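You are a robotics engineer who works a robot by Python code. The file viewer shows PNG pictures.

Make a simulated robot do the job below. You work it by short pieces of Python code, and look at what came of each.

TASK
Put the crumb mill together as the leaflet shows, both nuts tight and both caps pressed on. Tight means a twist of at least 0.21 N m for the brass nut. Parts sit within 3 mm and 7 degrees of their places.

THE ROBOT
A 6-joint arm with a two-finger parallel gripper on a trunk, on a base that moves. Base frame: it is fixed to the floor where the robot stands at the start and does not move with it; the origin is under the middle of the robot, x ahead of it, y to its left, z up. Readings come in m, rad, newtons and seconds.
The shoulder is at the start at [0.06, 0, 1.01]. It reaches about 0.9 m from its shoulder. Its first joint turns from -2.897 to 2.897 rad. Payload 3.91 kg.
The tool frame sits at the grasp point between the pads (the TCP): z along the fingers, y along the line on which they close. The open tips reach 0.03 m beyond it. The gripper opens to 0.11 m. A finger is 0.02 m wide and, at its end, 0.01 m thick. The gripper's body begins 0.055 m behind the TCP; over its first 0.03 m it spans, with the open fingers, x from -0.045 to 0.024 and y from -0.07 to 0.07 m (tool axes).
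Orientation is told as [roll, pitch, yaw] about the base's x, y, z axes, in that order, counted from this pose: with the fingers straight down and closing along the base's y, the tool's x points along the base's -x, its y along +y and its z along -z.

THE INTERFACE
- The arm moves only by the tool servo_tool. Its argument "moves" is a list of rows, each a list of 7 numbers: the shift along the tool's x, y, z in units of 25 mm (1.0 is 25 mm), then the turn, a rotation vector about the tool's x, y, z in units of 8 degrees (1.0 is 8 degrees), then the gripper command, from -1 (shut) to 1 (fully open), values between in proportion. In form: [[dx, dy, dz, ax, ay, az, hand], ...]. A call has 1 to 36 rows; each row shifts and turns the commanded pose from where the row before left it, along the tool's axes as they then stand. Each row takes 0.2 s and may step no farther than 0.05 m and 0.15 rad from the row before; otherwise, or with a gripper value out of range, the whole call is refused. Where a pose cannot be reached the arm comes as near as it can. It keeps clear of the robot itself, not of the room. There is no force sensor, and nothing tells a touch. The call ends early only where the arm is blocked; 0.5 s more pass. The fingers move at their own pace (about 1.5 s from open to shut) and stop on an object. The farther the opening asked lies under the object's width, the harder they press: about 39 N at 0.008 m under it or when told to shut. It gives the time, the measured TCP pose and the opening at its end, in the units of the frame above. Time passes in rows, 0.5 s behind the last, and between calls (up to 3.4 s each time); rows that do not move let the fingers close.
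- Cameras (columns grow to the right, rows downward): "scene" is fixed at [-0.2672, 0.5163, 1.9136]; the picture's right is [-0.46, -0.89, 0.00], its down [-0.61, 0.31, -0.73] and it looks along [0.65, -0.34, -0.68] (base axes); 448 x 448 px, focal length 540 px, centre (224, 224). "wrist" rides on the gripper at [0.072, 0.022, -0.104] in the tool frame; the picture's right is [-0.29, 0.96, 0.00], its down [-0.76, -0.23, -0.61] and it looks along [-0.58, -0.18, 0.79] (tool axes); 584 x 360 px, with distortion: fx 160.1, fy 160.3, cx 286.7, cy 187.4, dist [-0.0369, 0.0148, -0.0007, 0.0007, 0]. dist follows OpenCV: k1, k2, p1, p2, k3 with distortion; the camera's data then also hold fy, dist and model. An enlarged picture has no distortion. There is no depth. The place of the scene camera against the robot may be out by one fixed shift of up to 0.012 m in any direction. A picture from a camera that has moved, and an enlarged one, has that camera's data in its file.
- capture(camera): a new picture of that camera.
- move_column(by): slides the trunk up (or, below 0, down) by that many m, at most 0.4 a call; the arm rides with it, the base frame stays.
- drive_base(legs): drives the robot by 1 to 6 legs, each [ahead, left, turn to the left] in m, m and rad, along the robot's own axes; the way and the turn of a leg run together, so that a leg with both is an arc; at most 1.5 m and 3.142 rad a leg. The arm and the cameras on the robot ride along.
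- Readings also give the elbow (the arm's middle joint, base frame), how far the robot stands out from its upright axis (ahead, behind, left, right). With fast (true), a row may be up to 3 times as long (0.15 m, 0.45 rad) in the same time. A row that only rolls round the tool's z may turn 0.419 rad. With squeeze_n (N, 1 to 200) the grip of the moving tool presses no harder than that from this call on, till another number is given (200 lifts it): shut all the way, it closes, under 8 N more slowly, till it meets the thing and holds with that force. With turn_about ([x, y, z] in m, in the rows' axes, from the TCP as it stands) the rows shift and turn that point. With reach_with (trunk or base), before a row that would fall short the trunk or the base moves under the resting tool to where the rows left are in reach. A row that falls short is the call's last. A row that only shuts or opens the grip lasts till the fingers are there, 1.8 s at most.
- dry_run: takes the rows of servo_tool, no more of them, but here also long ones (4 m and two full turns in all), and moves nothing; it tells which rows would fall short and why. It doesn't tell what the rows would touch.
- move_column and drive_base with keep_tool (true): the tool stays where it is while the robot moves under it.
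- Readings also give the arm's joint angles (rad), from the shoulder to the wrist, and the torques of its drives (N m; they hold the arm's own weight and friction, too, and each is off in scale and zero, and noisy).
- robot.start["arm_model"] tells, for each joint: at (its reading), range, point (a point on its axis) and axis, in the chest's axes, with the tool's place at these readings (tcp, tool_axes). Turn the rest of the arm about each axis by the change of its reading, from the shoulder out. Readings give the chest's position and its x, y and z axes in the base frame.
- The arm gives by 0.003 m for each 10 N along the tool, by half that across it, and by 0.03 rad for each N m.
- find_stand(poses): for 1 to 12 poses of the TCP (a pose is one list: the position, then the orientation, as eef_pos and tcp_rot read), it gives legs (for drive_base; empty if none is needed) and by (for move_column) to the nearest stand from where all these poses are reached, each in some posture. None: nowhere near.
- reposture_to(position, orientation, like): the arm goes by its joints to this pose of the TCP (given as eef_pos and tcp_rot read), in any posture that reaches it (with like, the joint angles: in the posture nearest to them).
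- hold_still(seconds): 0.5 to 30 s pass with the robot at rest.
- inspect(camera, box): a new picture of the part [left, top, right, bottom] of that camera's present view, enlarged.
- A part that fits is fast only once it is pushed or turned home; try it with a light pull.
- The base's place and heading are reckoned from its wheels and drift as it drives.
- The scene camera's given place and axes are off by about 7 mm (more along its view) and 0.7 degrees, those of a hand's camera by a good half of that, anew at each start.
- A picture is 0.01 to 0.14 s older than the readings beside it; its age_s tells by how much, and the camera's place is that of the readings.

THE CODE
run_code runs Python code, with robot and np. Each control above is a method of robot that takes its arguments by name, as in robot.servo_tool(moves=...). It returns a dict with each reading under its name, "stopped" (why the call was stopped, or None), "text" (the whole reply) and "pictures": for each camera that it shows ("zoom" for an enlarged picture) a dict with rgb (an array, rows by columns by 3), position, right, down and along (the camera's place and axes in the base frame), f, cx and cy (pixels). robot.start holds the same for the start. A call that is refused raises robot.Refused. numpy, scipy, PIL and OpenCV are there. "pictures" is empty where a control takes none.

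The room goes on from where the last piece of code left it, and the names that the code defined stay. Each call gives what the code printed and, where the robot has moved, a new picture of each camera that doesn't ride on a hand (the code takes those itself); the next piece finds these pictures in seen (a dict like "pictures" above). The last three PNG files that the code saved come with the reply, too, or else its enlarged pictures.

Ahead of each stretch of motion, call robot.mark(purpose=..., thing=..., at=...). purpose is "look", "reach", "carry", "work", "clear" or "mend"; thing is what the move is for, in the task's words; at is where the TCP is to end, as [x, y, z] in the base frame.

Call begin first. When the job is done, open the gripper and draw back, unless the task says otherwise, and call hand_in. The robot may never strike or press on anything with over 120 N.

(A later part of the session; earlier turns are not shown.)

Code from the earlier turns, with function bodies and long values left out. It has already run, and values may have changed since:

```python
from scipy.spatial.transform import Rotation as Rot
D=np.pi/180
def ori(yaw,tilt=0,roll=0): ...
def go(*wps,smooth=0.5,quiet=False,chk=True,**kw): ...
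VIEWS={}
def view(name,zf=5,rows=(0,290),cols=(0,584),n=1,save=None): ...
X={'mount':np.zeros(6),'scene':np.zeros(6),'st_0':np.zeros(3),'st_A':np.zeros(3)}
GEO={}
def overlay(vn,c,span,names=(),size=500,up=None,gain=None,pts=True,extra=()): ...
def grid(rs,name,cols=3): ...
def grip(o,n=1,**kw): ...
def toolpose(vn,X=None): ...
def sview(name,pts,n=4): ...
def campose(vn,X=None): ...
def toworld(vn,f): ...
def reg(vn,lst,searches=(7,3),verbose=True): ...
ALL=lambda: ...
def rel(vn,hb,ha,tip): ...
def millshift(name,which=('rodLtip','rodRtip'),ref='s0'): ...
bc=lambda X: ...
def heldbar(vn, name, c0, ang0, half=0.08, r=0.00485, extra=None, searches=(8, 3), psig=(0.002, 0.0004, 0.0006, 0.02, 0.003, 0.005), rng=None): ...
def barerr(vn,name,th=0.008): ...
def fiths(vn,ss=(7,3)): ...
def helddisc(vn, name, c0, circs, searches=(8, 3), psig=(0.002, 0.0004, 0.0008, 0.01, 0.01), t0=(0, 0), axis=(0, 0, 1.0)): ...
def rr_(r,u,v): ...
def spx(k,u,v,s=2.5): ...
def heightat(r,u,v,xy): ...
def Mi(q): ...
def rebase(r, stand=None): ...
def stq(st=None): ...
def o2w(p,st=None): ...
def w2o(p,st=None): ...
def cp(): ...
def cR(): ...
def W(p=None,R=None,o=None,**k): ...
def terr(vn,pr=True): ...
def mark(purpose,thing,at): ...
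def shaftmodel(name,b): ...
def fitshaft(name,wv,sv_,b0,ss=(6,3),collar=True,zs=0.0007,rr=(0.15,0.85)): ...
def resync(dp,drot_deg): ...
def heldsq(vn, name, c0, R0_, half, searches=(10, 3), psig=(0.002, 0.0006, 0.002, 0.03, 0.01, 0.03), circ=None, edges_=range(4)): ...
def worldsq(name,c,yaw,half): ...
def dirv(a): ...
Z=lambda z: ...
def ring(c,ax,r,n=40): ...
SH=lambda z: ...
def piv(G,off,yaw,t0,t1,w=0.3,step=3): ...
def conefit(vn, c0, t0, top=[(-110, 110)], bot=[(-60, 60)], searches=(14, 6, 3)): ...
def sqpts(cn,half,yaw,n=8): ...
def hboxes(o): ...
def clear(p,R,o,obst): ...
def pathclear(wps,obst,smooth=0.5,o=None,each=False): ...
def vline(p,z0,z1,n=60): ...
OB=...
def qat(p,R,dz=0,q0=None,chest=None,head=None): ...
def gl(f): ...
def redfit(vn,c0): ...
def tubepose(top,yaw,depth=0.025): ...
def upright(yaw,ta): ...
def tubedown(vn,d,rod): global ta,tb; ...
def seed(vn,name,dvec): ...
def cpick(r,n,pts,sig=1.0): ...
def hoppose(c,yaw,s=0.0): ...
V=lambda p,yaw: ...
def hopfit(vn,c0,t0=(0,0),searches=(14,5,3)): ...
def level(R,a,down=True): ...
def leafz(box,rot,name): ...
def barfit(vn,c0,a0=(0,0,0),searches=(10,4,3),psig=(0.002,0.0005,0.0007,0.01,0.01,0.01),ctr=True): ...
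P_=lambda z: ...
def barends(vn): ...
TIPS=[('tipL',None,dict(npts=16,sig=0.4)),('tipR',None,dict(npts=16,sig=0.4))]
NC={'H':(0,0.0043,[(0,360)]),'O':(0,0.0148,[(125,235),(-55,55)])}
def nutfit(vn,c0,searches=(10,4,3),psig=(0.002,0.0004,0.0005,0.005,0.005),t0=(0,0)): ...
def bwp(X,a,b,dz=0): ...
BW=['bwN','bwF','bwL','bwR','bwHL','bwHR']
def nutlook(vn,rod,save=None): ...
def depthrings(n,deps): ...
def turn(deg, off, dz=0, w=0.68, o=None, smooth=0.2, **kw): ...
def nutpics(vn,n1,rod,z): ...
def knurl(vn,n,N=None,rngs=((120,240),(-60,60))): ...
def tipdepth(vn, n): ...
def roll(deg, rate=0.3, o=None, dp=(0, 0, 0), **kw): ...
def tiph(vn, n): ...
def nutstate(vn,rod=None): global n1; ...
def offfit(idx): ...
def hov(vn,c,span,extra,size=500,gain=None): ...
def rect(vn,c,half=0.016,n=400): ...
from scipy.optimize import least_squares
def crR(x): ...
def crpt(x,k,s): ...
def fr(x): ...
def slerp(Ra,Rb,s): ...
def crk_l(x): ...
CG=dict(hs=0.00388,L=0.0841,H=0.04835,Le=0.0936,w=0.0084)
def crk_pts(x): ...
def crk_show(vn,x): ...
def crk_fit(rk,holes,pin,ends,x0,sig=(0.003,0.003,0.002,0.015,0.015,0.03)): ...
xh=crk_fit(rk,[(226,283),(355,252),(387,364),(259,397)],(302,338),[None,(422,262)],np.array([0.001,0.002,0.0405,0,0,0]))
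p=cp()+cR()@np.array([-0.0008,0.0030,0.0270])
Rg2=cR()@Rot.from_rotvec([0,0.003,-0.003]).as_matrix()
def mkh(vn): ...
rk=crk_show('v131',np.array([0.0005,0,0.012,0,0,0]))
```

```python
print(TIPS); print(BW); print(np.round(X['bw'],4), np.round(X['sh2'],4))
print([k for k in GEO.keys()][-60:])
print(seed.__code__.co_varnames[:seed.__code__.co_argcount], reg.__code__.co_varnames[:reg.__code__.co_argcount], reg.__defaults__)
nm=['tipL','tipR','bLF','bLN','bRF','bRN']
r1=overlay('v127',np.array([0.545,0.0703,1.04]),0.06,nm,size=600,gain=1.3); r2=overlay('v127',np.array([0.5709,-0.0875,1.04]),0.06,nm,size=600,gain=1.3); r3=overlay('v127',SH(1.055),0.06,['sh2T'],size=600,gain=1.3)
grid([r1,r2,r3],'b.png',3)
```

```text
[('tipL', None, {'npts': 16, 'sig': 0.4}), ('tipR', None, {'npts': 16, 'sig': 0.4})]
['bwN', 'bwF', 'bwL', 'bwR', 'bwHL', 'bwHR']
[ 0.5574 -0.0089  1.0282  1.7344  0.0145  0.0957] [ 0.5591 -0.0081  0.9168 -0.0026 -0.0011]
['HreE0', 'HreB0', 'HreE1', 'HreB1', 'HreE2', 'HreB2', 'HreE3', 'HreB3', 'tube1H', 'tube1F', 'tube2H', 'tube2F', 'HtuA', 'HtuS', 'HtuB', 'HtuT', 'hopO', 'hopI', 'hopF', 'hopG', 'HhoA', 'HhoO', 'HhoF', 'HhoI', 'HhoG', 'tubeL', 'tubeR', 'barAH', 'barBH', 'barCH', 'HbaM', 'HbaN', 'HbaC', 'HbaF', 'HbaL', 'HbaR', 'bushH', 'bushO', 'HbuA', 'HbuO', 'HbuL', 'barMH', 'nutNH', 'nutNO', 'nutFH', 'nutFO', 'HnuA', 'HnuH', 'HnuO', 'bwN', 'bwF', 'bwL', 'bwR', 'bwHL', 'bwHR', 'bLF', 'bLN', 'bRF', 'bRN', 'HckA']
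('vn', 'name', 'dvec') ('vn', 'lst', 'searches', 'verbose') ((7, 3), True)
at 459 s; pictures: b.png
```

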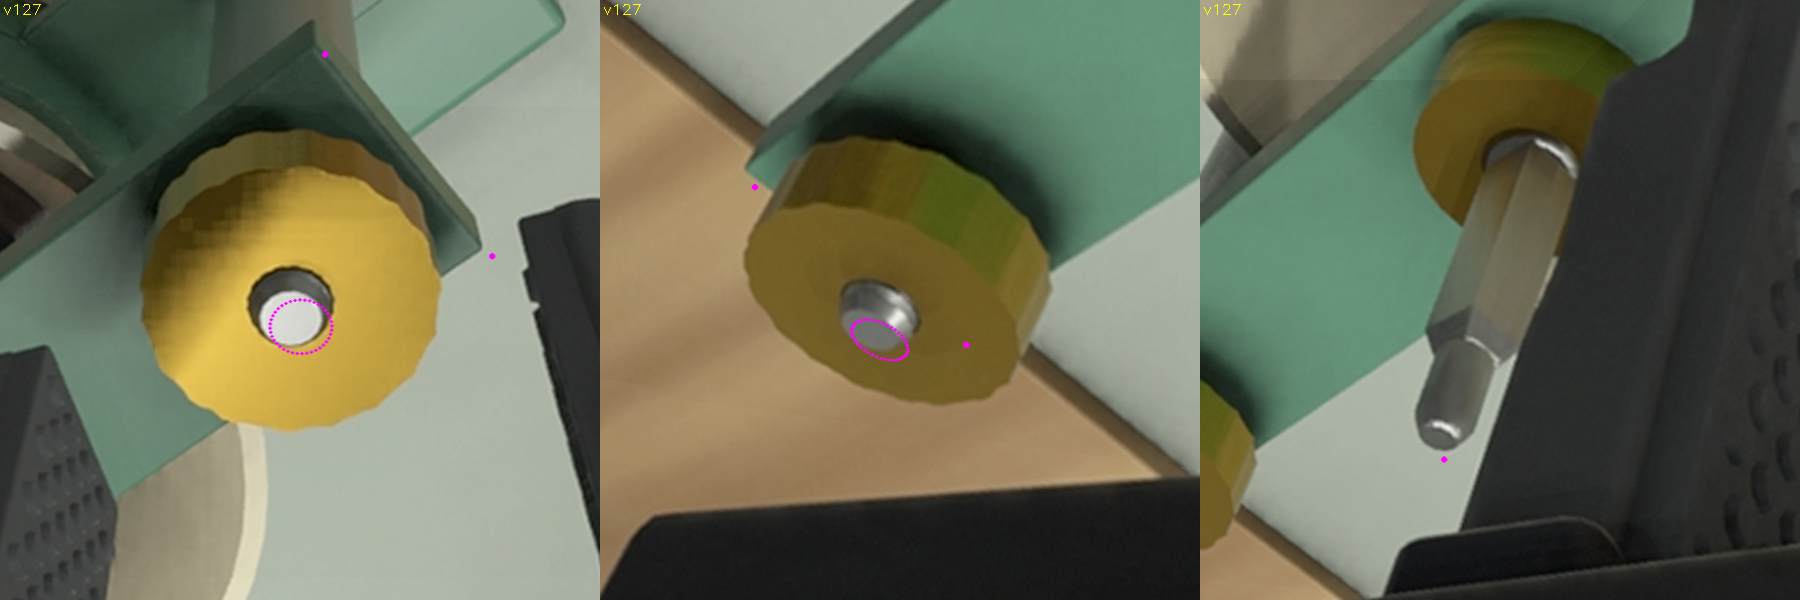

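```python
def myreg(vn,pk,sp=0.002,sr=0.008):
    t0,_=campose(vn)
    def f(x):
        Rr=Rot.from_rotvec(x[3:]).as_matrix(); out=[]
        for r,uv,p,s in pk:
            t,d=rr_(r,*uv); d=Rr@d; out+=list(np.cross(np.array(p)-(t+x[:3]),d/np.linalg.norm(d))/s)
        return np.r_[out,x[:3]/sp,x[3:]/sr]
    s=least_squares(f,np.zeros(6),x_scale=0.001); print('reg',vn,(s.x[:3]*1000).round(2),np.degrees(s.x[3:]).round(2),'cost %.1f'%s.cost)
    Rr=Rot.from_rotvec(s.x[3:]).as_matrix()
    fwd=lambda p:t0+s.x[:3]+Rr@(np.array(p)-t0)      # nominal -> true world
    inv=lambda p:t0+(np.array(p)-t0-s.x[:3])@Rr       # true world -> nominal
    return fwd,inv
bw=X['bw']; ub=np.array([np.sin(bw[3]),-np.cos(bw[3]),0]); vb=np.array([np.cos(bw[3]),np.sin(bw[3]),0])
BC=lambda a,b:bw[:3]+a*bw[4]*ub+b*bw[5]*vb
TL=np.array([0.5450,0.0703,1.0454]); TR=np.array([0.5709,-0.0875,1.0454])
print(BC(1,1),BC(-1,1),BC(-1,-1))
fw,iv=myreg('v127',[(r1,(292,318),TL,0.0001),(r1,(314,43),BC(1,1),0.0003) if False else (r1,(314,43),BC(-1,1),0.0003),(r1,(481,246),BC(1,1),0.0003),(r2,(147,174),BC(-1,-1),0.0003),(r2,(277,335),TR,0.0002)])
sview('s131',[SH(1.06)])
def sqw(c,z,yaw,h=0.0035): return sqpts(np.array([c[0],c[1],z]),h,yaw)
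c_=SH(1.063)
ra=overlay('v127',iv(SH(1.06)),0.04,size=800,gain=1.6,pts=False,extra=[iv(sqw(c_,1.063,9)),iv(np.array([SH(1.0763)]))])
rb=overlay('s131',SH(1.06),0.04,size=800,gain=1.6,pts=False,extra=[sqw(c_,1.063,9),np.array([SH(1.0763)])])
grid([ra,rb],'b.png',2)
```

```text
[0.5561 0.0878 1.0282] [0.5275 0.0831 1.0282] [ 0.5586 -0.1057  1.0282]
reg v127 [-0.05  0.55 -0.15] [ 0.01 -0.49 -0.14] cost 5.6
at 459 s; pictures: b.png
```

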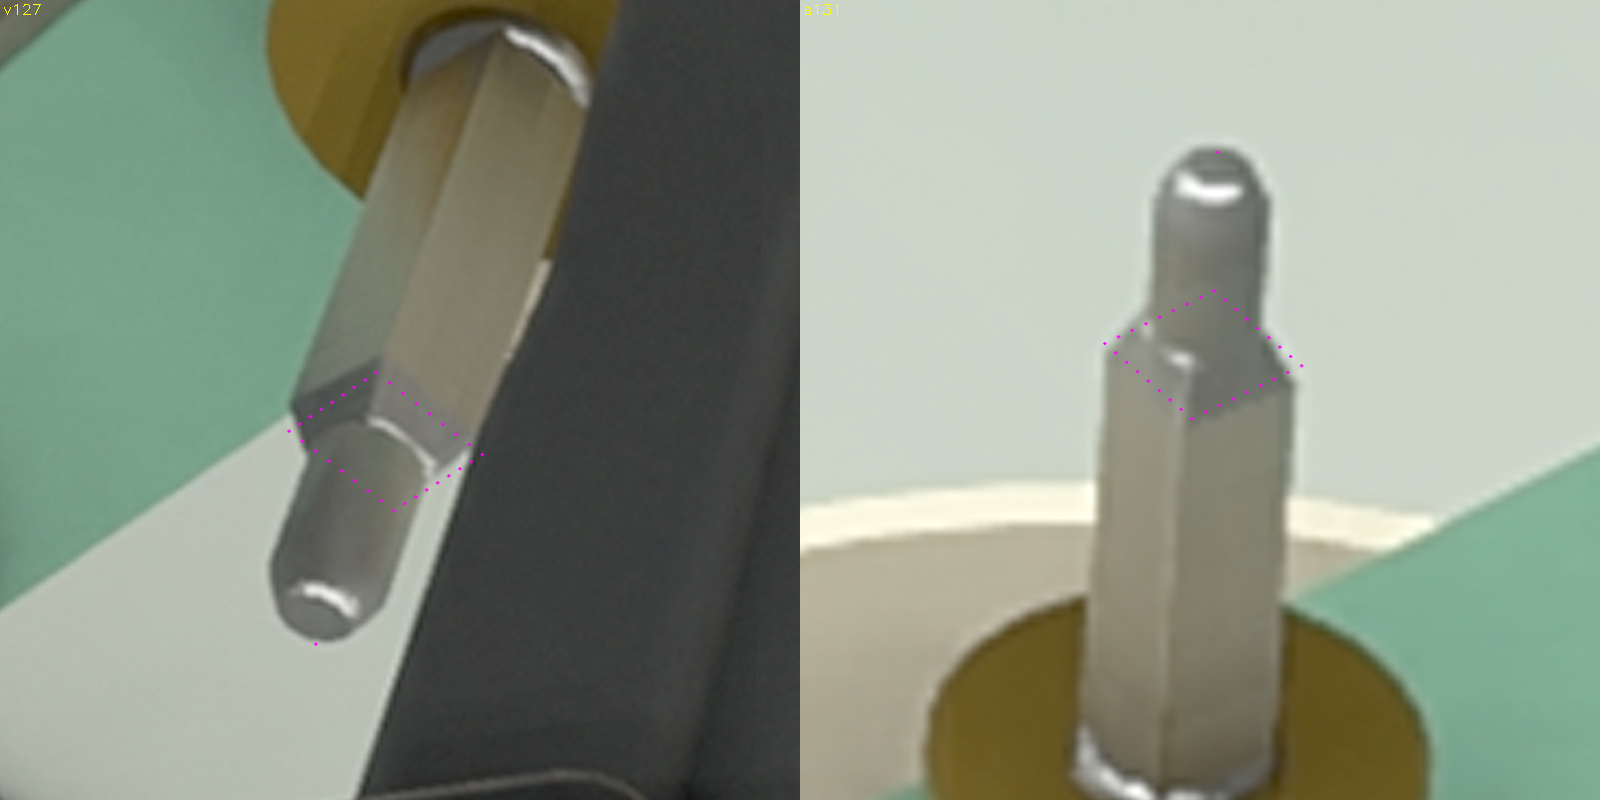

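```python
def ray_w(r,uv,fw=None):
    t,d=rr_(r,*uv); d=d/np.linalg.norm(d)
    if fw is None: return t,d
    t2=fw(t); return t2,fw(t+d)-t2
def fsq(x):
    out=[]; cs=lambda a:np.array([x[0],x[1],x[2]])+x[4]*np.sqrt(2)*np.array([np.cos(x[3]+a),np.sin(x[3]+a),0])
    cn=[cs(np.pi/4+k*np.pi/2) for k in range(4)]
    for r,uv,f_ in ((ra,(293,408),fw),(ra,(380,356),fw),(rb,(306,350),None),(rb,(390,425),None),(rb,(496,382),None)):
        t,d=ray_w(r,uv,f_); e=[np.cross(c-t,d) for c in cn]; out+=list(min(e,key=np.linalg.norm)/0.0001)
    for r,uv,f_ in ((ra,(325,620),fw),(rb,(413,165),None)):
        t,d=ray_w(r,uv,f_); out+=list(np.cross(np.array([x[0],x[1],x[5]])-t,d)/0.0001)
    return out
s=least_squares(fsq,np.r_[SH(1.063),np.radians(9),0.0035,1.0763],x_scale=0.001); print(s.x.round(5),np.degrees(s.x[3]),s.cost, SH(1.063))
SQ=s.x.copy()
xh1=crk_fit(rk,[(219,263),(349,233),(382,340),(251,372)],(339,285),[None,(455,222)],np.array([0.0005,0,0.012,0,0,0]))
```

```text
[ 0.5582 -0.0079  1.0626  0.1071  0.0034  1.0756] 6.134260529307385 26.518668471515607 [ 0.5587 -0.0082  1.063 ]
hub mm [ 0.44 -0.01 11.78] +- [0.18 0.06 0.27] rot deg [0.3  0.27 1.16] +- [0.31 0.32 0.16] cost 6.8
at 459 s; pictures: none, as the robot has not moved
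```

```python
Rf=ori(98.2); shx=np.array([SQ[0],SQ[1],0])
pf=shx+Z(1.1235)-Rf@np.array([xh1[0],xh1[1],0])
p0=cp().copy(); R0c=cR().copy()
print(qat(pf,Rf,0))
wps=[W(p0+Z(0.03),R0c,0.013,v=0.08),W(p0+np.array([-0.03,0.035,0.10]),slerp(R0c,ori(-40),0.7),0.013,v=0.18),W(np.array([0.76,-0.37,1.085]),ori(5),0.013,v=0.22),W(np.array([0.64,-0.17,1.145]),ori(55),0.013,v=0.22),
     W(pf+np.array([0.008,-0.025,0.022]),ori(92),0.013,v=0.18),W(pf,Rf,0.013,v=0.06)]
mark('carry','red crank',shx+Z(1.0775))
go(*wps)
view('v132',save='a.png'); mkh('v132'); sview('s132',[SH(1.07)])
rk=crk_show('v132',xh1)
```

```text
(array([-1.  ,  0.61,  1.13,  0.  ,  1.4 , -0.7 ]), 0.0)
rows 30 ik err 0.0 max dq 0.09 qmin [-1.    0.41  0.    0.92 -0.21  0.93 -0.7 ] qmax [0.15 1.14 0.   1.4  0.   1.43 0.88]
#192 t 466.4  cmd [ 0.5579 -0.0147  1.1235] err mm [ 1.8  0.5 -2.2] deg [ 0.37 -0.19 -0.59] open 0.021 
   q [-0.997, 0.604, 0.0, 1.141, 0.002, 1.389, -0.696] tq [0.42, -18.89, 0.58, -7.23, -0.15, 0.04, -0.2] chest [0.2182, -0.4387, 1.0998]
at 466 s; pictures: scene, a.png, b.png
```

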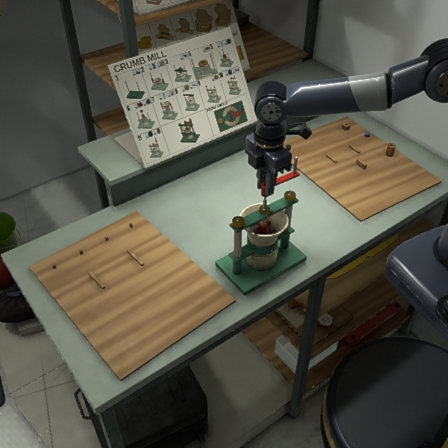

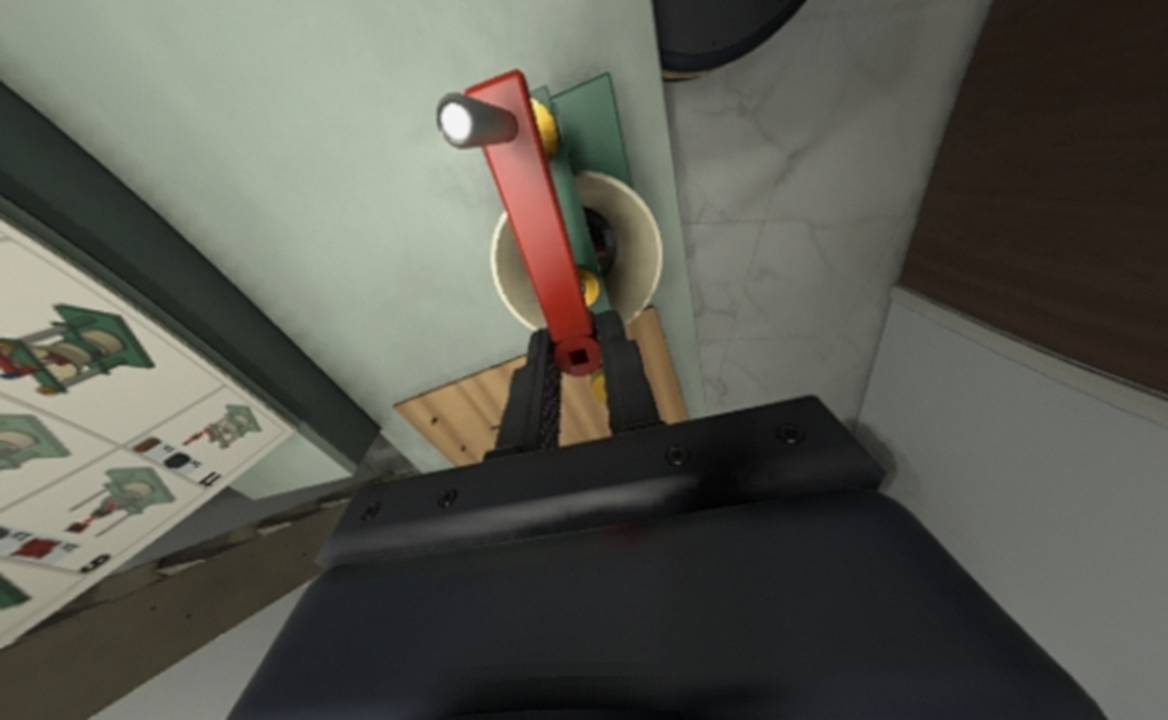

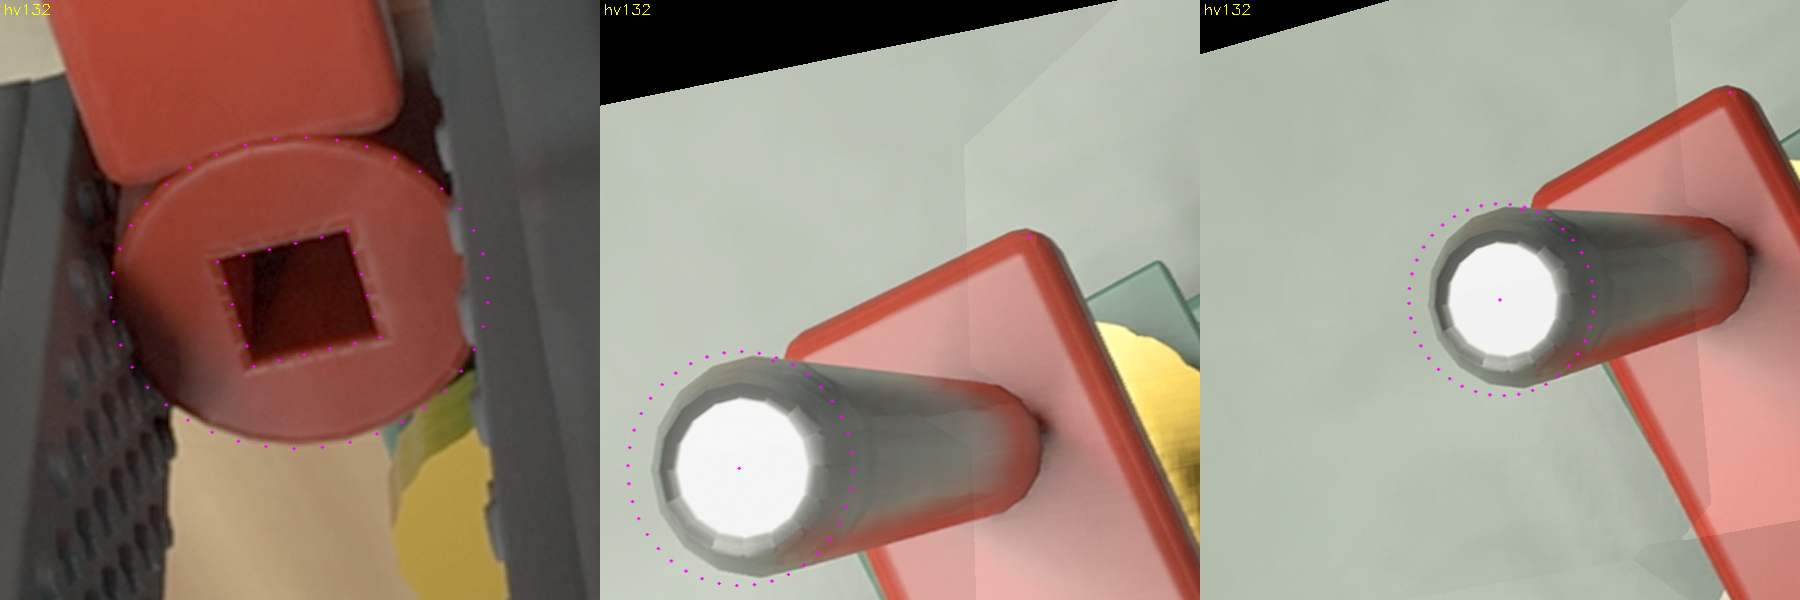

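```python
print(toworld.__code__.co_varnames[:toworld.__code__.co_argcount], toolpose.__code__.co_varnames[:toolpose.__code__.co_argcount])
tp,tR=toolpose('v132'); print(tp, Rot.from_matrix(tR@ori(98.2).T).as_rotvec()/D)
hubw=tp+tR@xh1[:3]; hax=tR@crk_l(xh1)[:,2]; print(hubw,hax, hubw-hax*0.0276)
FL=shx+Z(1.038)
ra=overlay('v132',FL,0.05,size=600,gain=1.3,pts=False,extra=[ring(FL,np.array([0,0,1.]),0.0125),ring(FL,np.array([0,0,1.]),0.005),np.array([BC(-1,s) for s in np.linspace(-1,1,80)])])
rb=overlay('v132',BC(-1,-1),0.05,size=600,gain=1.0,pts=False,extra=[np.array([BC(-1,s) for s in np.linspace(-1,1,80)]),ring(TR-Z(0.0028),np.array([0,0,1.]),0.015)])
rc=overlay('s132',SH(1.08),0.06,size=600,gain=1.4,pts=False,extra=[ring(hubw-hax*0.0276,hax,0.011),ring(FL,np.array([0,0,1.]),0.0125),np.array([shx+Z(SQ[5])])])
rd=overlay('v127',iv(FL),0.05,size=600,gain=1.3,pts=False,extra=[iv(ring(FL,np.array([0,0,1.]),0.0125))])
re_=overlay('s131',FL,0.05,size=600,gain=1.3,pts=False,extra=[ring(FL,np.array([0,0,1.]),0.0125)])
rf=overlay('v132',shx+Z(1.002),0.15,size=600,gain=1.0,pts=False,extra=[ring(shx+Z(1.002),np.array([0,0,1.]),0.060)])
grid([ra,rb,rc,rd,re_,rf],'b.png',3)
```

```text
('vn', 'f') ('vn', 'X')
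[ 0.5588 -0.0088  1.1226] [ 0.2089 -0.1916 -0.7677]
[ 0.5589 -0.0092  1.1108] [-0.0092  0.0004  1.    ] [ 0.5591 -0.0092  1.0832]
at 466 s; pictures: b.png
```

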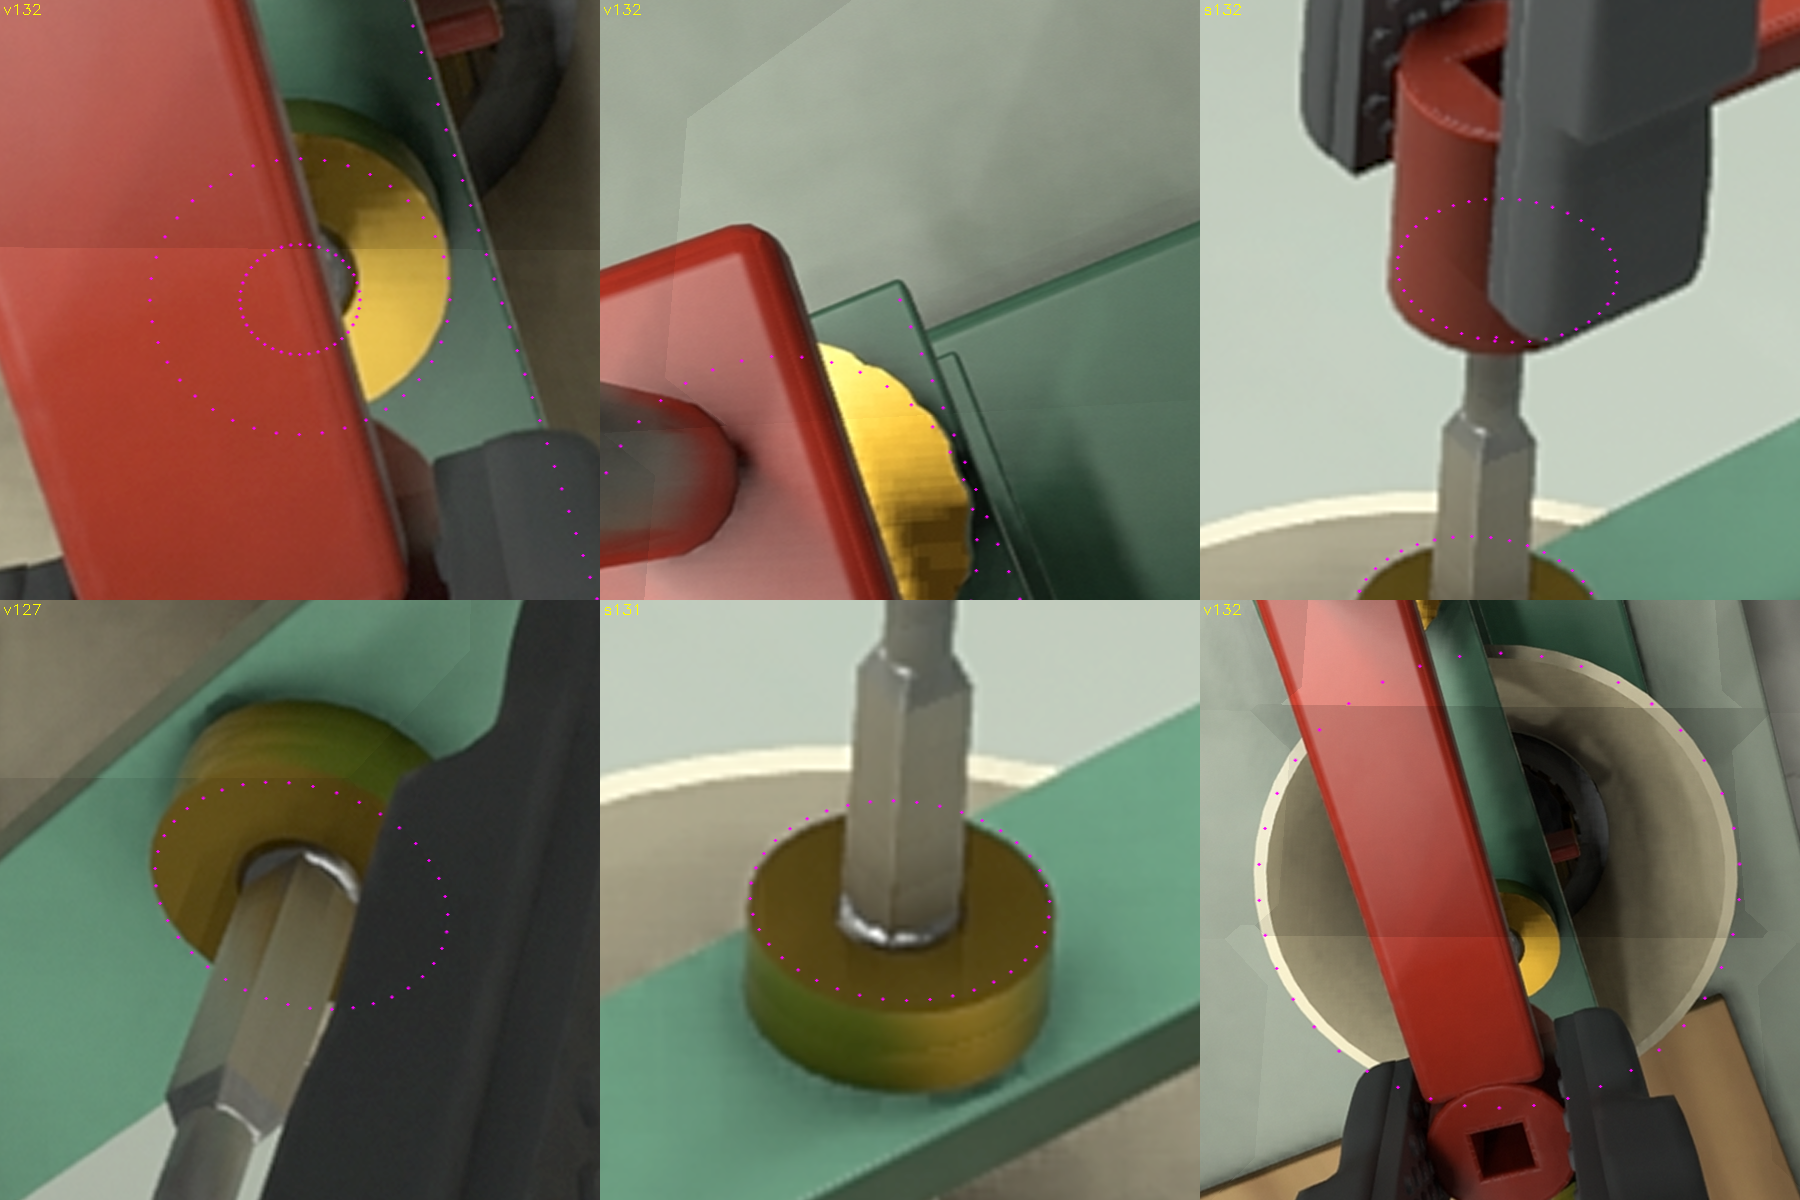

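```python
p1=cp()+cR()@np.array([-0.0005,0.0010,0.0]); 
mark('carry','red crank',p1-Z(0.046))
go(W(p1-Z(0.004),cR(),0.013,v=0.03),W(p1-Z(0.027),cR(),0.013,v=0.025))
view('v133',rows=(20,230),cols=(200,380)); mkh('v133'); sview('s133',[SH(1.07)])
grid([hov('v133',xh1[:3],0.04,[ring(xh1[:3],np.array([0,0,1.]),0.011)],600,1.6),overlay('s133',SH(1.065),0.07,size=600,gain=1.4,pts=False)],'b.png',2)
```

```text
rows 8 ik err 0.0 max dq 0.01 qmin [-1.    0.61  0.    1.14  0.    1.33 -0.71] qmax [-1.    0.63  0.    1.19  0.    1.39 -0.71]
#193 t 468.2  cmd [ 0.5569 -0.0143  1.0965] err mm [ 0.3  0.5 -1.7] deg [ 0.25 -0.2  -0.59] open 0.021 
   q [-0.998, 0.623, 0.0, 1.192, 0.002, 1.319, -0.695] tq [0.15, -18.56, 0.41, -7.3, -0.19, 0.02, -0.14] chest [0.2183, -0.4387, 1.0998]
at 468 s; pictures: scene, b.png
```

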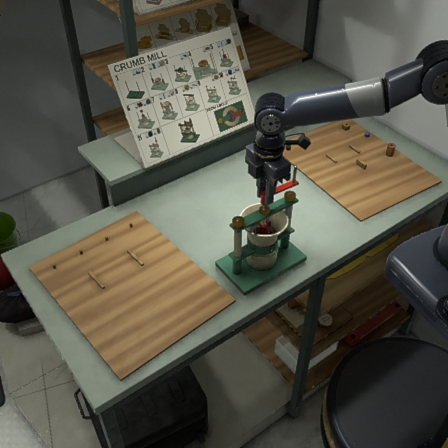

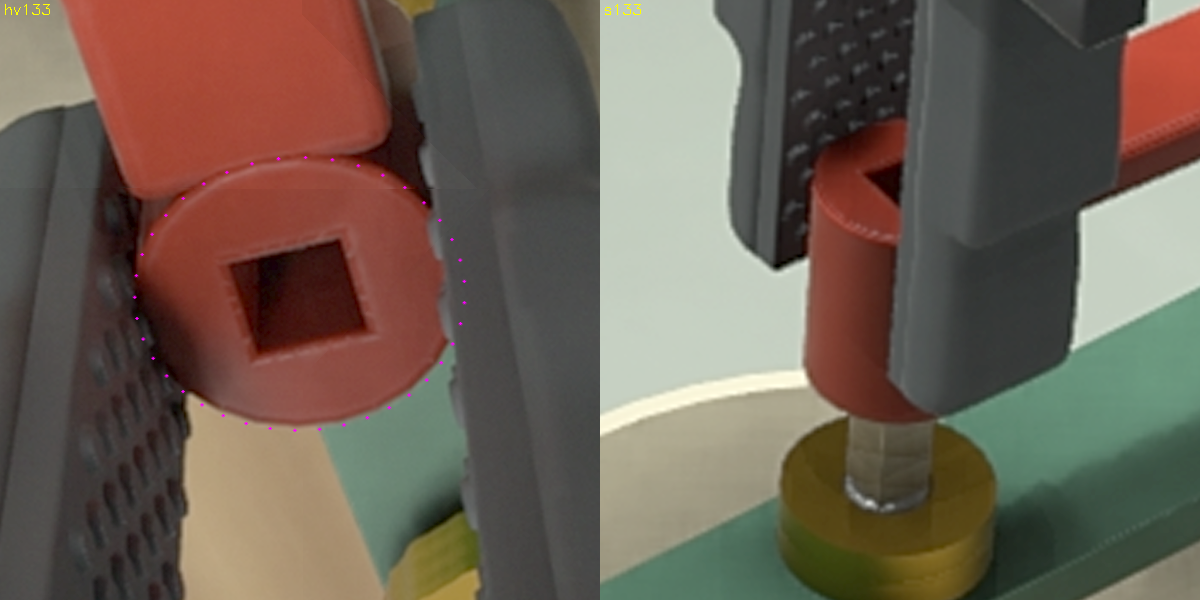

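```python
go(W(cp()-Z(0.015),cR(),0.013,v=0.04),W(cp()-Z(0.0205),cR(),0.013,v=0.015))
view('v134',rows=(20,230),cols=(200,380)); mkh('v134'); sview('s134',[SH(1.06)])
grid([hov('v134',xh1[:3],0.04,[ring(xh1[:3],np.array([0,0,1.]),0.011)],600,1.6),overlay('s134',SH(1.055),0.07,size=600,gain=1.4,pts=False)],'b.png',2)
```

```text
rows 7 ik err 0.0 max dq 0.01 qmin [-1.    0.63  0.    1.19  0.    1.27 -0.71] qmax [-1.    0.65  0.    1.22  0.    1.32 -0.71]
#194 t 469.7  cmd [ 0.5569 -0.0143  1.076 ] err mm [0.7 1.7 1.3] deg [ 0.38 -0.3  -0.59] open 0.021 
   q [-0.998, 0.642, 0.0, 1.222, 0.0, 1.271, -0.693] tq [-0.11, -16.59, 0.54, -6.6, -0.11, 0.11, -0.17] chest [0.2182, -0.4389, 1.0999]
at 470 s; pictures: scene, b.png
```

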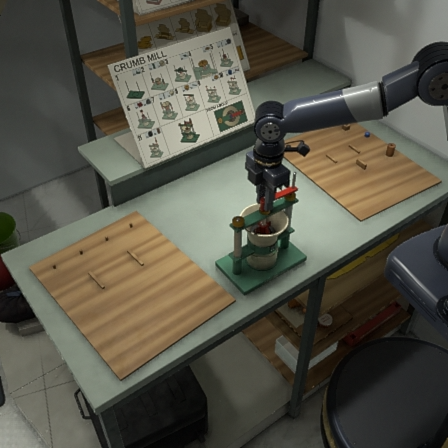

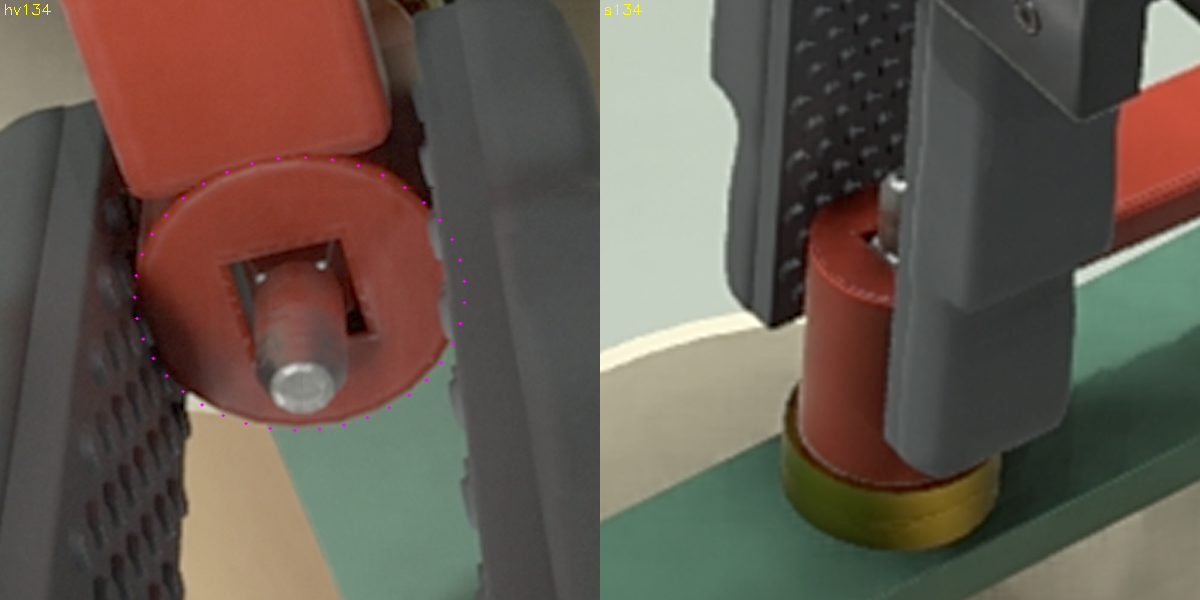

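```python
bl=np.array([0.90,-0.62,0.858]); bk=np.array([0.965,-0.34,0.858])
UP=np.array([0,0,1.])
rsb=[overlay(vn,bl,0.06,size=450,pts=False,gain=1.3,up=UP) for vn in ['v115','v86','v82','v130']]+[overlay(vn,bk,0.08,size=450,pts=False,gain=1.6,up=UP) for vn in ['v80','v88','v89','v56']]+[overlay(vn,X['grip'][:3]-Z(0.015),0.08,size=450,pts=False,gain=1.3,up=UP) for vn in ['v116','v82','v130','v77']]
grid(rsb,'b.png',4)
```

```text
at 470 s; pictures: b.png
```

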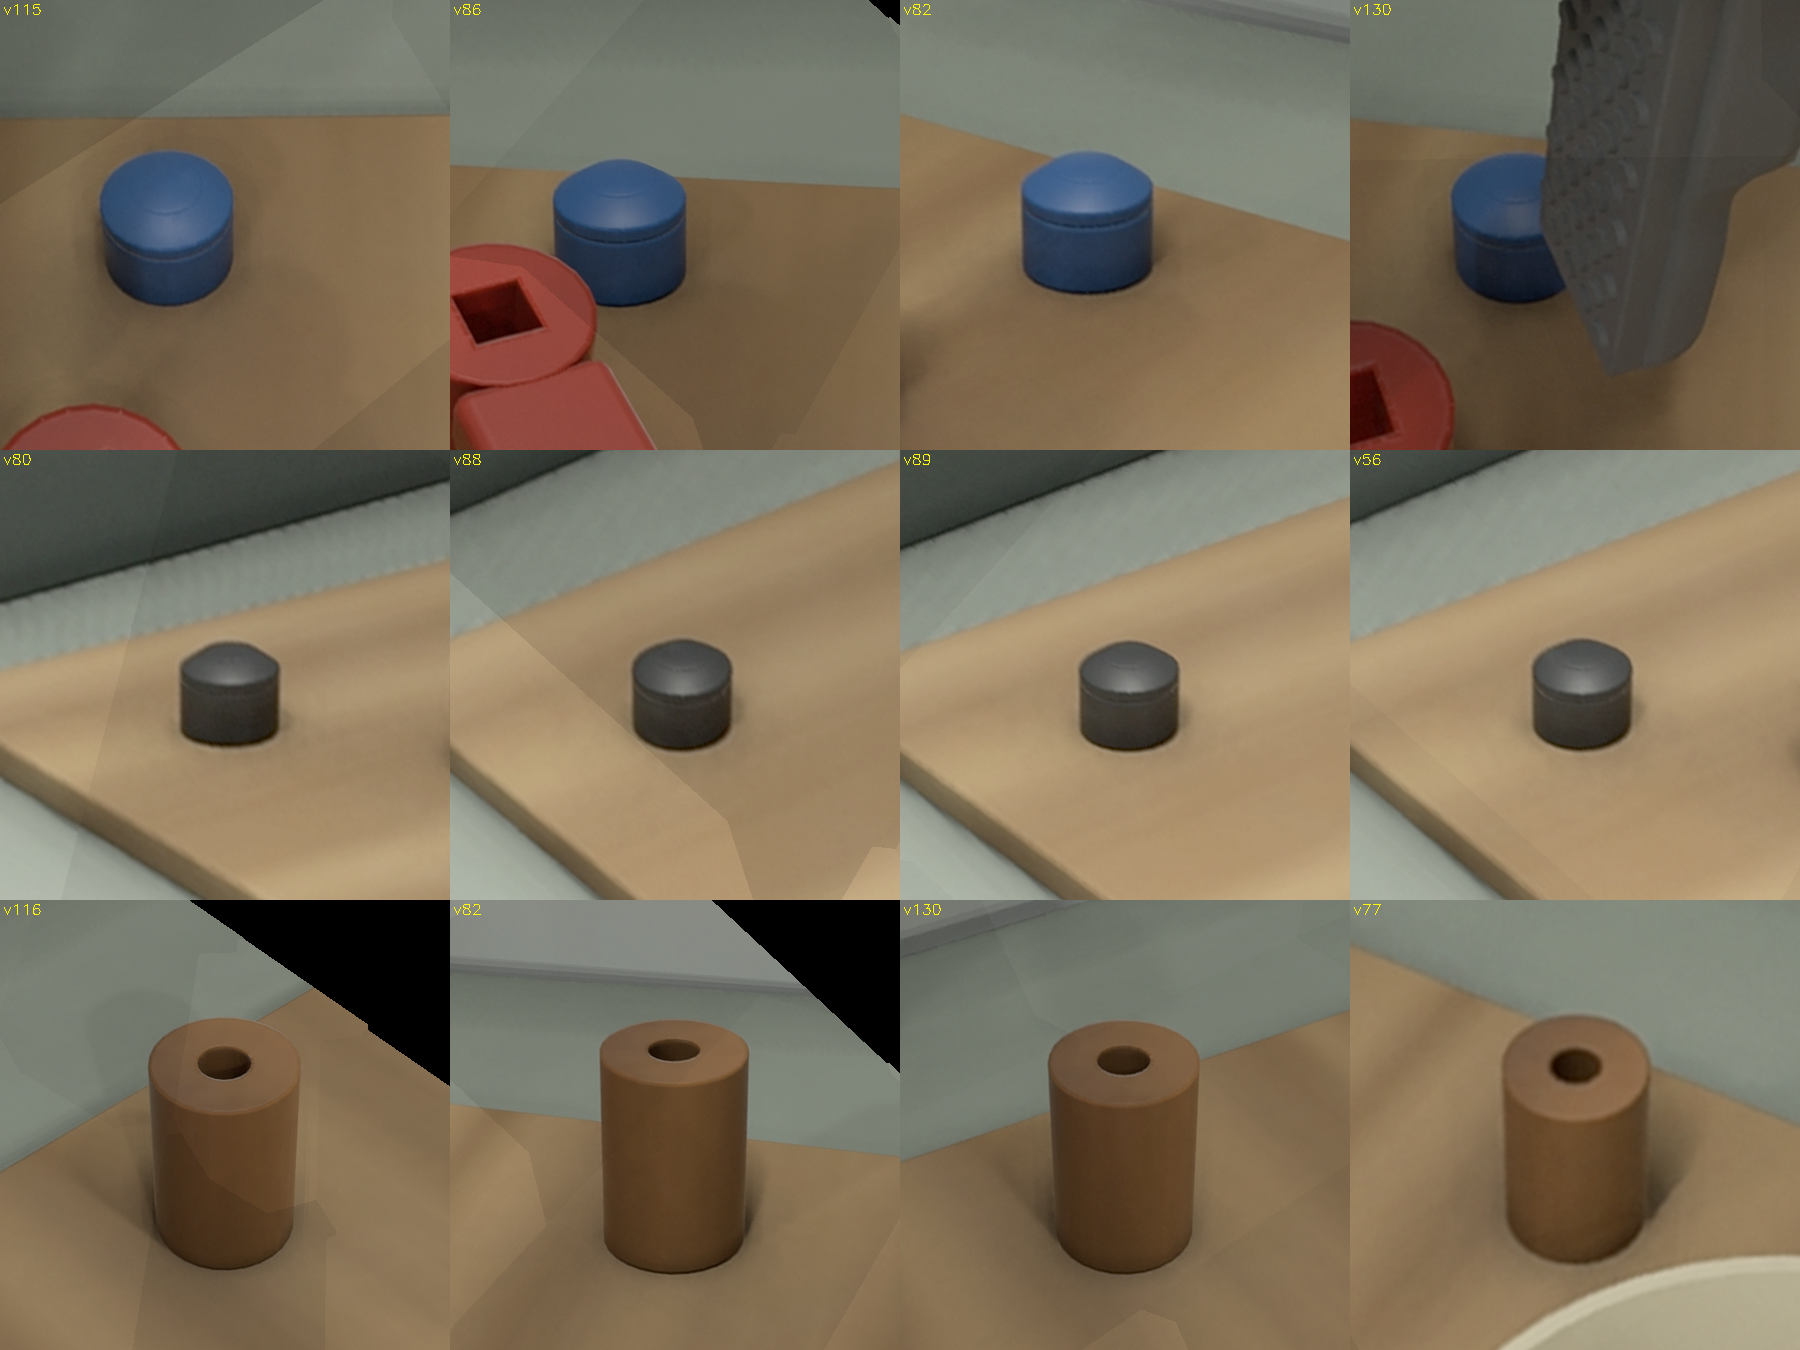

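```python
def capfit(obs_,c0,hs=0.0117):
    def f(x):
        out=[]
        for r,(l,rr,y),bf in obs_:
            for u in (l,rr):
                t,d=ray_w(r,(u,y)); n=np.array([-d[1],d[0]]); n/=np.linalg.norm(n); out.append((abs(n@(x[:2]-t[:2]))-x[3])/0.0003)
            t,d=ray_w(r,bf); h=d[:2]/np.linalg.norm(d[:2]); p=np.r_[x[:2]-h*x[3],x[2]]; out+=list(np.cross(p-t,d)/0.0005)
        return np.r_[out,(x[2]-0.848)/0.0007]
    s=least_squares(f,np.r_[c0[:2],0.848,0.0088],x_scale=0.001); print(s.x.round(4),'cost %.1f'%s.cost); return s.x
CB=capfit([(rsb[0],(101,234,205),(168,305)),(rsb[1],(104,236,200),(170,305)),(rsb[2],(122,253,190),(188,292))],np.array([0.907,-0.62]))
CK=capfit([(rsb[4],(180,280,222),(230,295)),(rsb[5],(182,282,222),(232,298)),(rsb[6],(179,280,222),(229,298)),(rsb[7],(182,282,222),(232,298))],bk)
GB=capfit([(rsb[8],(149,301,165),(224,370)),(rsb[9],(150,299,150),(224,373)),(rsb[11],(153,300,165),(226,363))],X['grip'])
print(X['grip'])
for yw in (-10,20,60,98): print(yw, qat(np.r_[CB[:2],0.879],ori(yw),0), qat(np.r_[CK[:2],0.879],ori(yw),0))
```

```text
[ 0.908  -0.6217  0.8488  0.0088] cost 1.7
[ 0.9648 -0.3411  0.8481  0.0089] cost 2.4
[ 0.7878 -0.6219  0.8482  0.0129] cost 2.0
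[ 0.7878 -0.6218  0.8865]
-10 (array([ 0.3 ,  1.3 ,  0.62,  0.  ,  1.22, -0.11]), 0.0) (array([-0.13,  1.47,  0.27,  0.  ,  1.41,  0.31]), 0.0)
20 (array([ 0.3 ,  1.3 ,  0.62,  0.  ,  1.22, -0.64]), 0.0) (array([-0.13,  1.47,  0.27,  0.  ,  1.41, -0.21]), 0.0)
60 (array([ 0.3 ,  1.3 ,  0.62,  0.  ,  1.22, -1.34]), 0.0) (array([-0.13,  1.47,  0.27,  0.  ,  1.41, -0.91]), 0.0)
98 (array([ 0.3 ,  1.3 ,  0.62,  0.  ,  1.22, -2.  ]), 0.0) (array([-0.13,  1.47,  0.27,  0.  ,  1.41, -1.57]), 0.0)
at 470 s; pictures: none, as the robot has not moved
```

```python
print({k:(v.shape if hasattr(v,'shape') else v) for k,v in OB.items()})
```

```text
0.0703, 0.9592],
       [0.545 , 0.0703, 0.9606],
       [0.545 , 0.0703, 0.962 ],
       [0.545 , 0.0703, 0.9634],
       [0.545 , 0.0703, 0.9647],
       [0.545 , 0.0703, 0.9661],
       [0.545 , 0.0703, 0.9675],
       [0.545 , 0.0703, 0.9689],
       [0.545 , 0.0703, 0.9703],
       [0.545 , 0.0703, 0.9717],
       [0.545 , 0.0703, 0.9731],
       [0.545 , 0.0703, 0.9745],
       [0.545 , 0.0703, 0.9759],
       [0.545 , 0.0703, 0.9773],
       [0.545 , 0.0703, 0.9786],
       [0.545 , 0.0703, 0.98  ],
       [0.545 , 0.0703, 0.9814],
       [0.545 , 0.0703, 0.9828],
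       [0.545 , 0.0703, 0.9842],
       [0.545 , 0.0703, 0.9856],
       [0.545 , 0.0703, 0.987 ],
       [0.545 , 0.0703, 0.9884],
       [0.545 , 0.0703, 0.9898],
       [0.545 , 0.0703, 0.9912],
       [0.545 , 0.0703, 0.9925],
       [0.545 , 0.0703, 0.9939],
       [0.545 , 0.0703, 0.9953],
       [0.545 , 0.0703, 0.9967],
       [0.545 , 0.0703, 0.9981],
       [0.545 , 0.0703, 0.9995],
       [0.545 , 0.0703, 1.0009],
       [0.545 , 0.0703, 1.0023],
       [0.545 , 0.0703, 1.0037],
       [0.545 , 0.0703, 1.0051],
       [0.545 , 0.0703, 1.0064],
       [0.545 , 0.0703, 1.0078],
       [0.545 , 0.0703, 1.0092],
       [0.545 , 0.0703, 1.0106],
       [0.545 , 0.0703, 1.012 ]]), 0.01), 'hop': (array([[ 0.6167, -0.008 ,  1.001 ],
       [ 0.6166, -0.0049,  1.001 ],
       [ 0.6164, -0.0019,  1.001 ],
       ...,
       [ 0.6051, -0.0154,  0.98  ],
       [ 0.6054, -0.0129,  0.98  ],
       [ 0.6056, -0.0105,  0.98  ]], shape=(360, 3)), 0.0015), 'bar': (array([[ 0.562 , -0.1012,  1.024 ],
       [ 0.5614, -0.0972,  1.024 ],
       [ 0.5607, -0.0933,  1.024 ],
       [ 0.5601, -0.0893,  1.024 ],
       [ 0.5594, -0.0854,  1.024 ],
       [ 0.5588, -0.0814,  1.024 ],
       [ 0.5581, -0.0775,  1.024 ],
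       [ 0.5575, -0.0735,  1.024 ],
       [ 0.5568, -0.0696,  1.024 ],
       [ 0.5562, -0.0656,  1.024 ],
       [ 0.5555, -0.0617,  1.024 ],
       [ 0.5549, -0.0578,  1.024 ],
       [ 0.5542, -0.0538,  1.024 ],
       [ 0.5536, -0.0499,  1.024 ],
       [ 0.5529, -0.0459,  1.024 ],
       [ 0.5523, -0.042 ,  1.024 ],
       [ 0.5517, -0.038 ,  1.024 ],
       [ 0.551 , -0.0341,  1.024 ],
       [ 0.5504, -0.0301,  1.024 ],
       [ 0.5497, -0.0262,  1.024 ],
       [ 0.5491, -0.0222,  1.024 ],
       [ 0.5484, -0.0183,  1.024 ],
       [ 0.5478, -0.0143,  1.024 ],
       [ 0.5471, -0.0104,  1.024 ],
       [ 0.5465, -0.0064,  1.024 ],
       [ 0.5458, -0.0025,  1.024 ],
       [ 0.5452,  0.0015,  1.024 ],
       [ 0.5445,  0.0054,  1.024 ],
       [ 0.5439,  0.0093,  1.024 ],
       [ 0.5432,  0.0133,  1.024 ],
       [ 0.5426,  0.0172,  1.024 ],
       [ 0.5419,  0.0212,  1.024 ],
       [ 0.5413,  0.0251,  1.024 ],
       [ 0.5406,  0.0291,  1.024 ],
       [ 0.54  ,  0.033 ,  1.024 ],
       [ 0.5393,  0.037 ,  1.024 ],
       [ 0.5387,  0.0409,  1.024 ],
       [ 0.538 ,  0.0449,  1.024 ],
       [ 0.5374,  0.0488,  1.024 ],
       [ 0.5368,  0.0528,  1.024 ],
       [ 0.5361,  0.0567,  1.024 ],
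       [ 0.5355,  0.0607,  1.024 ],
       [ 0.5348,  0.0646,  1.024 ],
       [ 0.5342,  0.0686,  1.024 ],
       [ 0.5335,  0.0725,  1.024 ],
       [ 0.5329,  0.0765,  1.024 ],
       [ 0.5322,  0.0804,  1.024 ],
       [ 0.5729, -0.0994,  1.024 ],
       [ 0.5722, -0.0954,  1.024 ],
       [ 0.5716, -0.0915,  1.024 ],
       [ 0.5709, -0.0875,  1.024 ],
       [ 0.5703, -0.0836,  1.024 ],
       [ 0.5696, -0.0797,  1.024 ],
       [ 0.569 , -0.0757,  1.024 ],
       [ 0.5683, -0.0718,  1.024 ],
       [ 0.5677, -0.0678,  1.024 ],
       [ 0.567 , -0.0639,  1.024 ],
       [ 0.5664, -0.0599,  1.024 ],
       [ 0.5657, -0.056 ,  1.024 ],
       [ 0.5651, -0.052 ,  1.024 ],
       [ 0.5644, -0.0481,  1.024 ],
       [ 0.5638, -0.0441,  1.024 ],
       [ 0.5632, -0.0402,  1.024 ],
       [ 0.5625, -0.0362,  1.024 ],
       [ 0.5619, -0.0323,  1.024 ],
       [ 0.5612, -0.0283,  1.024 ],
       [ 0.5606, -0.0244,  1.024 ],
       [ 0.5599, -0.0204,  1.024 ],
       [ 0.5593, -0.0165,  1.024 ],
       [ 0.5586, -0.0126,  1.024 ],
       [ 0.558 , -0.0086,  1.024 ],
       [ 0.5573, -0.0047,  1.024 ],
       [ 0.5567, -0.0007,  1.024 ],
       [ 0.556 ,  0.0032,  1.024 ],
       [ 0.5554,  0.0072,  1.024 ],
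       [ 0.5547,  0.0111,  1.024 ],
       [ 0.5541,  0.0151,  1.024 ],
       [ 0.5534,  0.019 ,  1.024 ],
       [ 0.5528,  0.023 ,  1.024 ],
       [ 0.5521,  0.0269,  1.024 ],
       [ 0.5515,  0.0309,  1.024 ],
       [ 0.5508,  0.0348,  1.024 ],
       [ 0.5502,  0.0388,  1.024 ],
       [ 0.5495,  0.0427,  1.024 ],
       [ 0.5489,  0.0467,  1.024 ],
       [ 0.5483,  0.0506,  1.024 ],
       [ 0.5476,  0.0545,  1.024 ],
       [ 0.547 ,  0.0585,  1.024 ],
       [ 0.5463,  0.0624,  1.024 ],
       [ 0.5457,  0.0664,  1.024 ],
       [ 0.545 ,  0.0703,  1.024 ],
       [ 0.5444,  0.0743,  1.024 ],
       [ 0.5437,  0.0782,  1.024 ],
       [ 0.5431,  0.0822,  1.024 ],
       [ 0.5837, -0.0976,  1.024 ],
       [ 0.5831, -0.0937,  1.024 ],
       [ 0.5824, -0.0897,  1.024 ],
       [ 0.5818, -0.0858,  1.024 ],
       [ 0.5811, -0.0818,  1.024 ],
       [ 0.5805, -0.0779,  1.024 ],
       [ 0.5798, -0.0739,  1.024 ],
       [ 0.5792, -0.07  ,  1.024 ],
       [ 0.5785, -0.066 ,  1.024 ],
       [ 0.5779, -0.0621,  1.024 ],
       [ 0.5772, -0.0581,  1.024 ],
       [ 0.5766, -0.0542,  1.024 ],
       [ 0.576 , -0.0502,  1.024 ],
       [ 0.5753, -0.0463,  1.024 ],
       [ 0.5747, -0.0423,  1.024 ],
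       [ 0.574 , -0.0384,  1.024 ],
       [ 0.5734, -0.0345,  1.024 ],
       [ 0.5727, -0.0305,  1.024 ],
       [ 0.5721, -0.0266,  1.024 ],
       [ 0.5714, -0.0226,  1.024 ],
       [ 0.5708, -0.0187,  1.024 ],
       [ 0.5701, -0.0147,  1.024 ],
       [ 0.5695, -0.0108,  1.024 ],
       [ 0.5688, -0.0068,  1.024 ],
       [ 0.5682, -0.0029,  1.024 ],
       [ 0.5675,  0.0011,  1.024 ],
       [ 0.5669,  0.005 ,  1.024 ],
       [ 0.5662,  0.009 ,  1.024 ],
       [ 0.5656,  0.0129,  1.024 ],
       [ 0.5649,  0.0169,  1.024 ],
       [ 0.5643,  0.0208,  1.024 ],
       [ 0.5636,  0.0248,  1.024 ],
       [ 0.563 ,  0.0287,  1.024 ],
       [ 0.5623,  0.0326,  1.024 ],
       [ 0.5617,  0.0366,  1.024 ],
       [ 0.5611,  0.0405,  1.024 ],
       [ 0.5604,  0.0445,  1.024 ],
       [ 0.5598,  0.0484,  1.024 ],
       [ 0.5591,  0.0524,  1.024 ],
       [ 0.5585,  0.0563,  1.024 ],
       [ 0.5578,  0.0603,  1.024 ],
       [ 0.5572,  0.0642,  1.024 ],
       [ 0.5565,  0.0682,  1.024 ],
       [ 0.5559,  0.0721,  1.024 ],
       [ 0.5552,  0.0761,  1.024 ],
       [ 0.5546,  0.08  ,  1.024 ],
       [ 0.5539,  0.084 ,  1.024 ]]), 0.004), 'crank': (array([[ 0.9081, -0.5655,  0.8535],
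       [ 0.9081, -0.5655,  0.8566],
       [ 0.9081, -0.5655,  0.8597],
       [ 0.9081, -0.5655,  0.8629],
       [ 0.9081, -0.5655,  0.866 ],
       [ 0.9081, -0.5655,  0.8692],
       [ 0.9081, -0.5655,  0.8723],
       [ 0.9081, -0.5655,  0.8755]]), 0.011), 'cpin': (array([[ 0.8515, -0.4922,  0.9054],
       [ 0.8519, -0.4926,  0.903 ],
       [ 0.8522, -0.493 ,  0.9007],
       [ 0.8525, -0.4934,  0.8983],
       [ 0.8528, -0.4939,  0.8959],
       [ 0.8531, -0.4943,  0.8936],
       [ 0.8534, -0.4947,  0.8912],
       [ 0.8537, -0.4951,  0.8888],
       [ 0.8541, -0.4955,  0.8865],
       [ 0.8544, -0.496 ,  0.8841],
       [ 0.8547, -0.4964,  0.8817],
       [ 0.855 , -0.4968,  0.8793],
       [ 0.8553, -0.4972,  0.877 ],
       [ 0.8556, -0.4976,  0.8746],
       [ 0.856 , -0.4981,  0.8722],
       [ 0.8563, -0.4985,  0.8699],
       [ 0.8566, -0.4989,  0.8675],
       [ 0.8569, -0.4993,  0.8651],
       [ 0.8572, -0.4997,  0.8628],
       [ 0.8575, -0.5002,  0.8604]]), 0.0035), 'blk': (array([[ 0.968, -0.591,  0.862],
       [ 0.968, -0.582,  0.862],
       [ 0.968, -0.573,  0.862],
       [ 0.977, -0.591,  0.862],
       [ 0.977, -0.582,  0.862],
       [ 0.977, -0.573,  0.862],
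       [ 0.986, -0.591,  0.862],
       [ 0.986, -0.582,  0.862],
       [ 0.986, -0.573,  0.862]]), 0.004)}
at 470 s; pictures: none, as the robot has not moved
```

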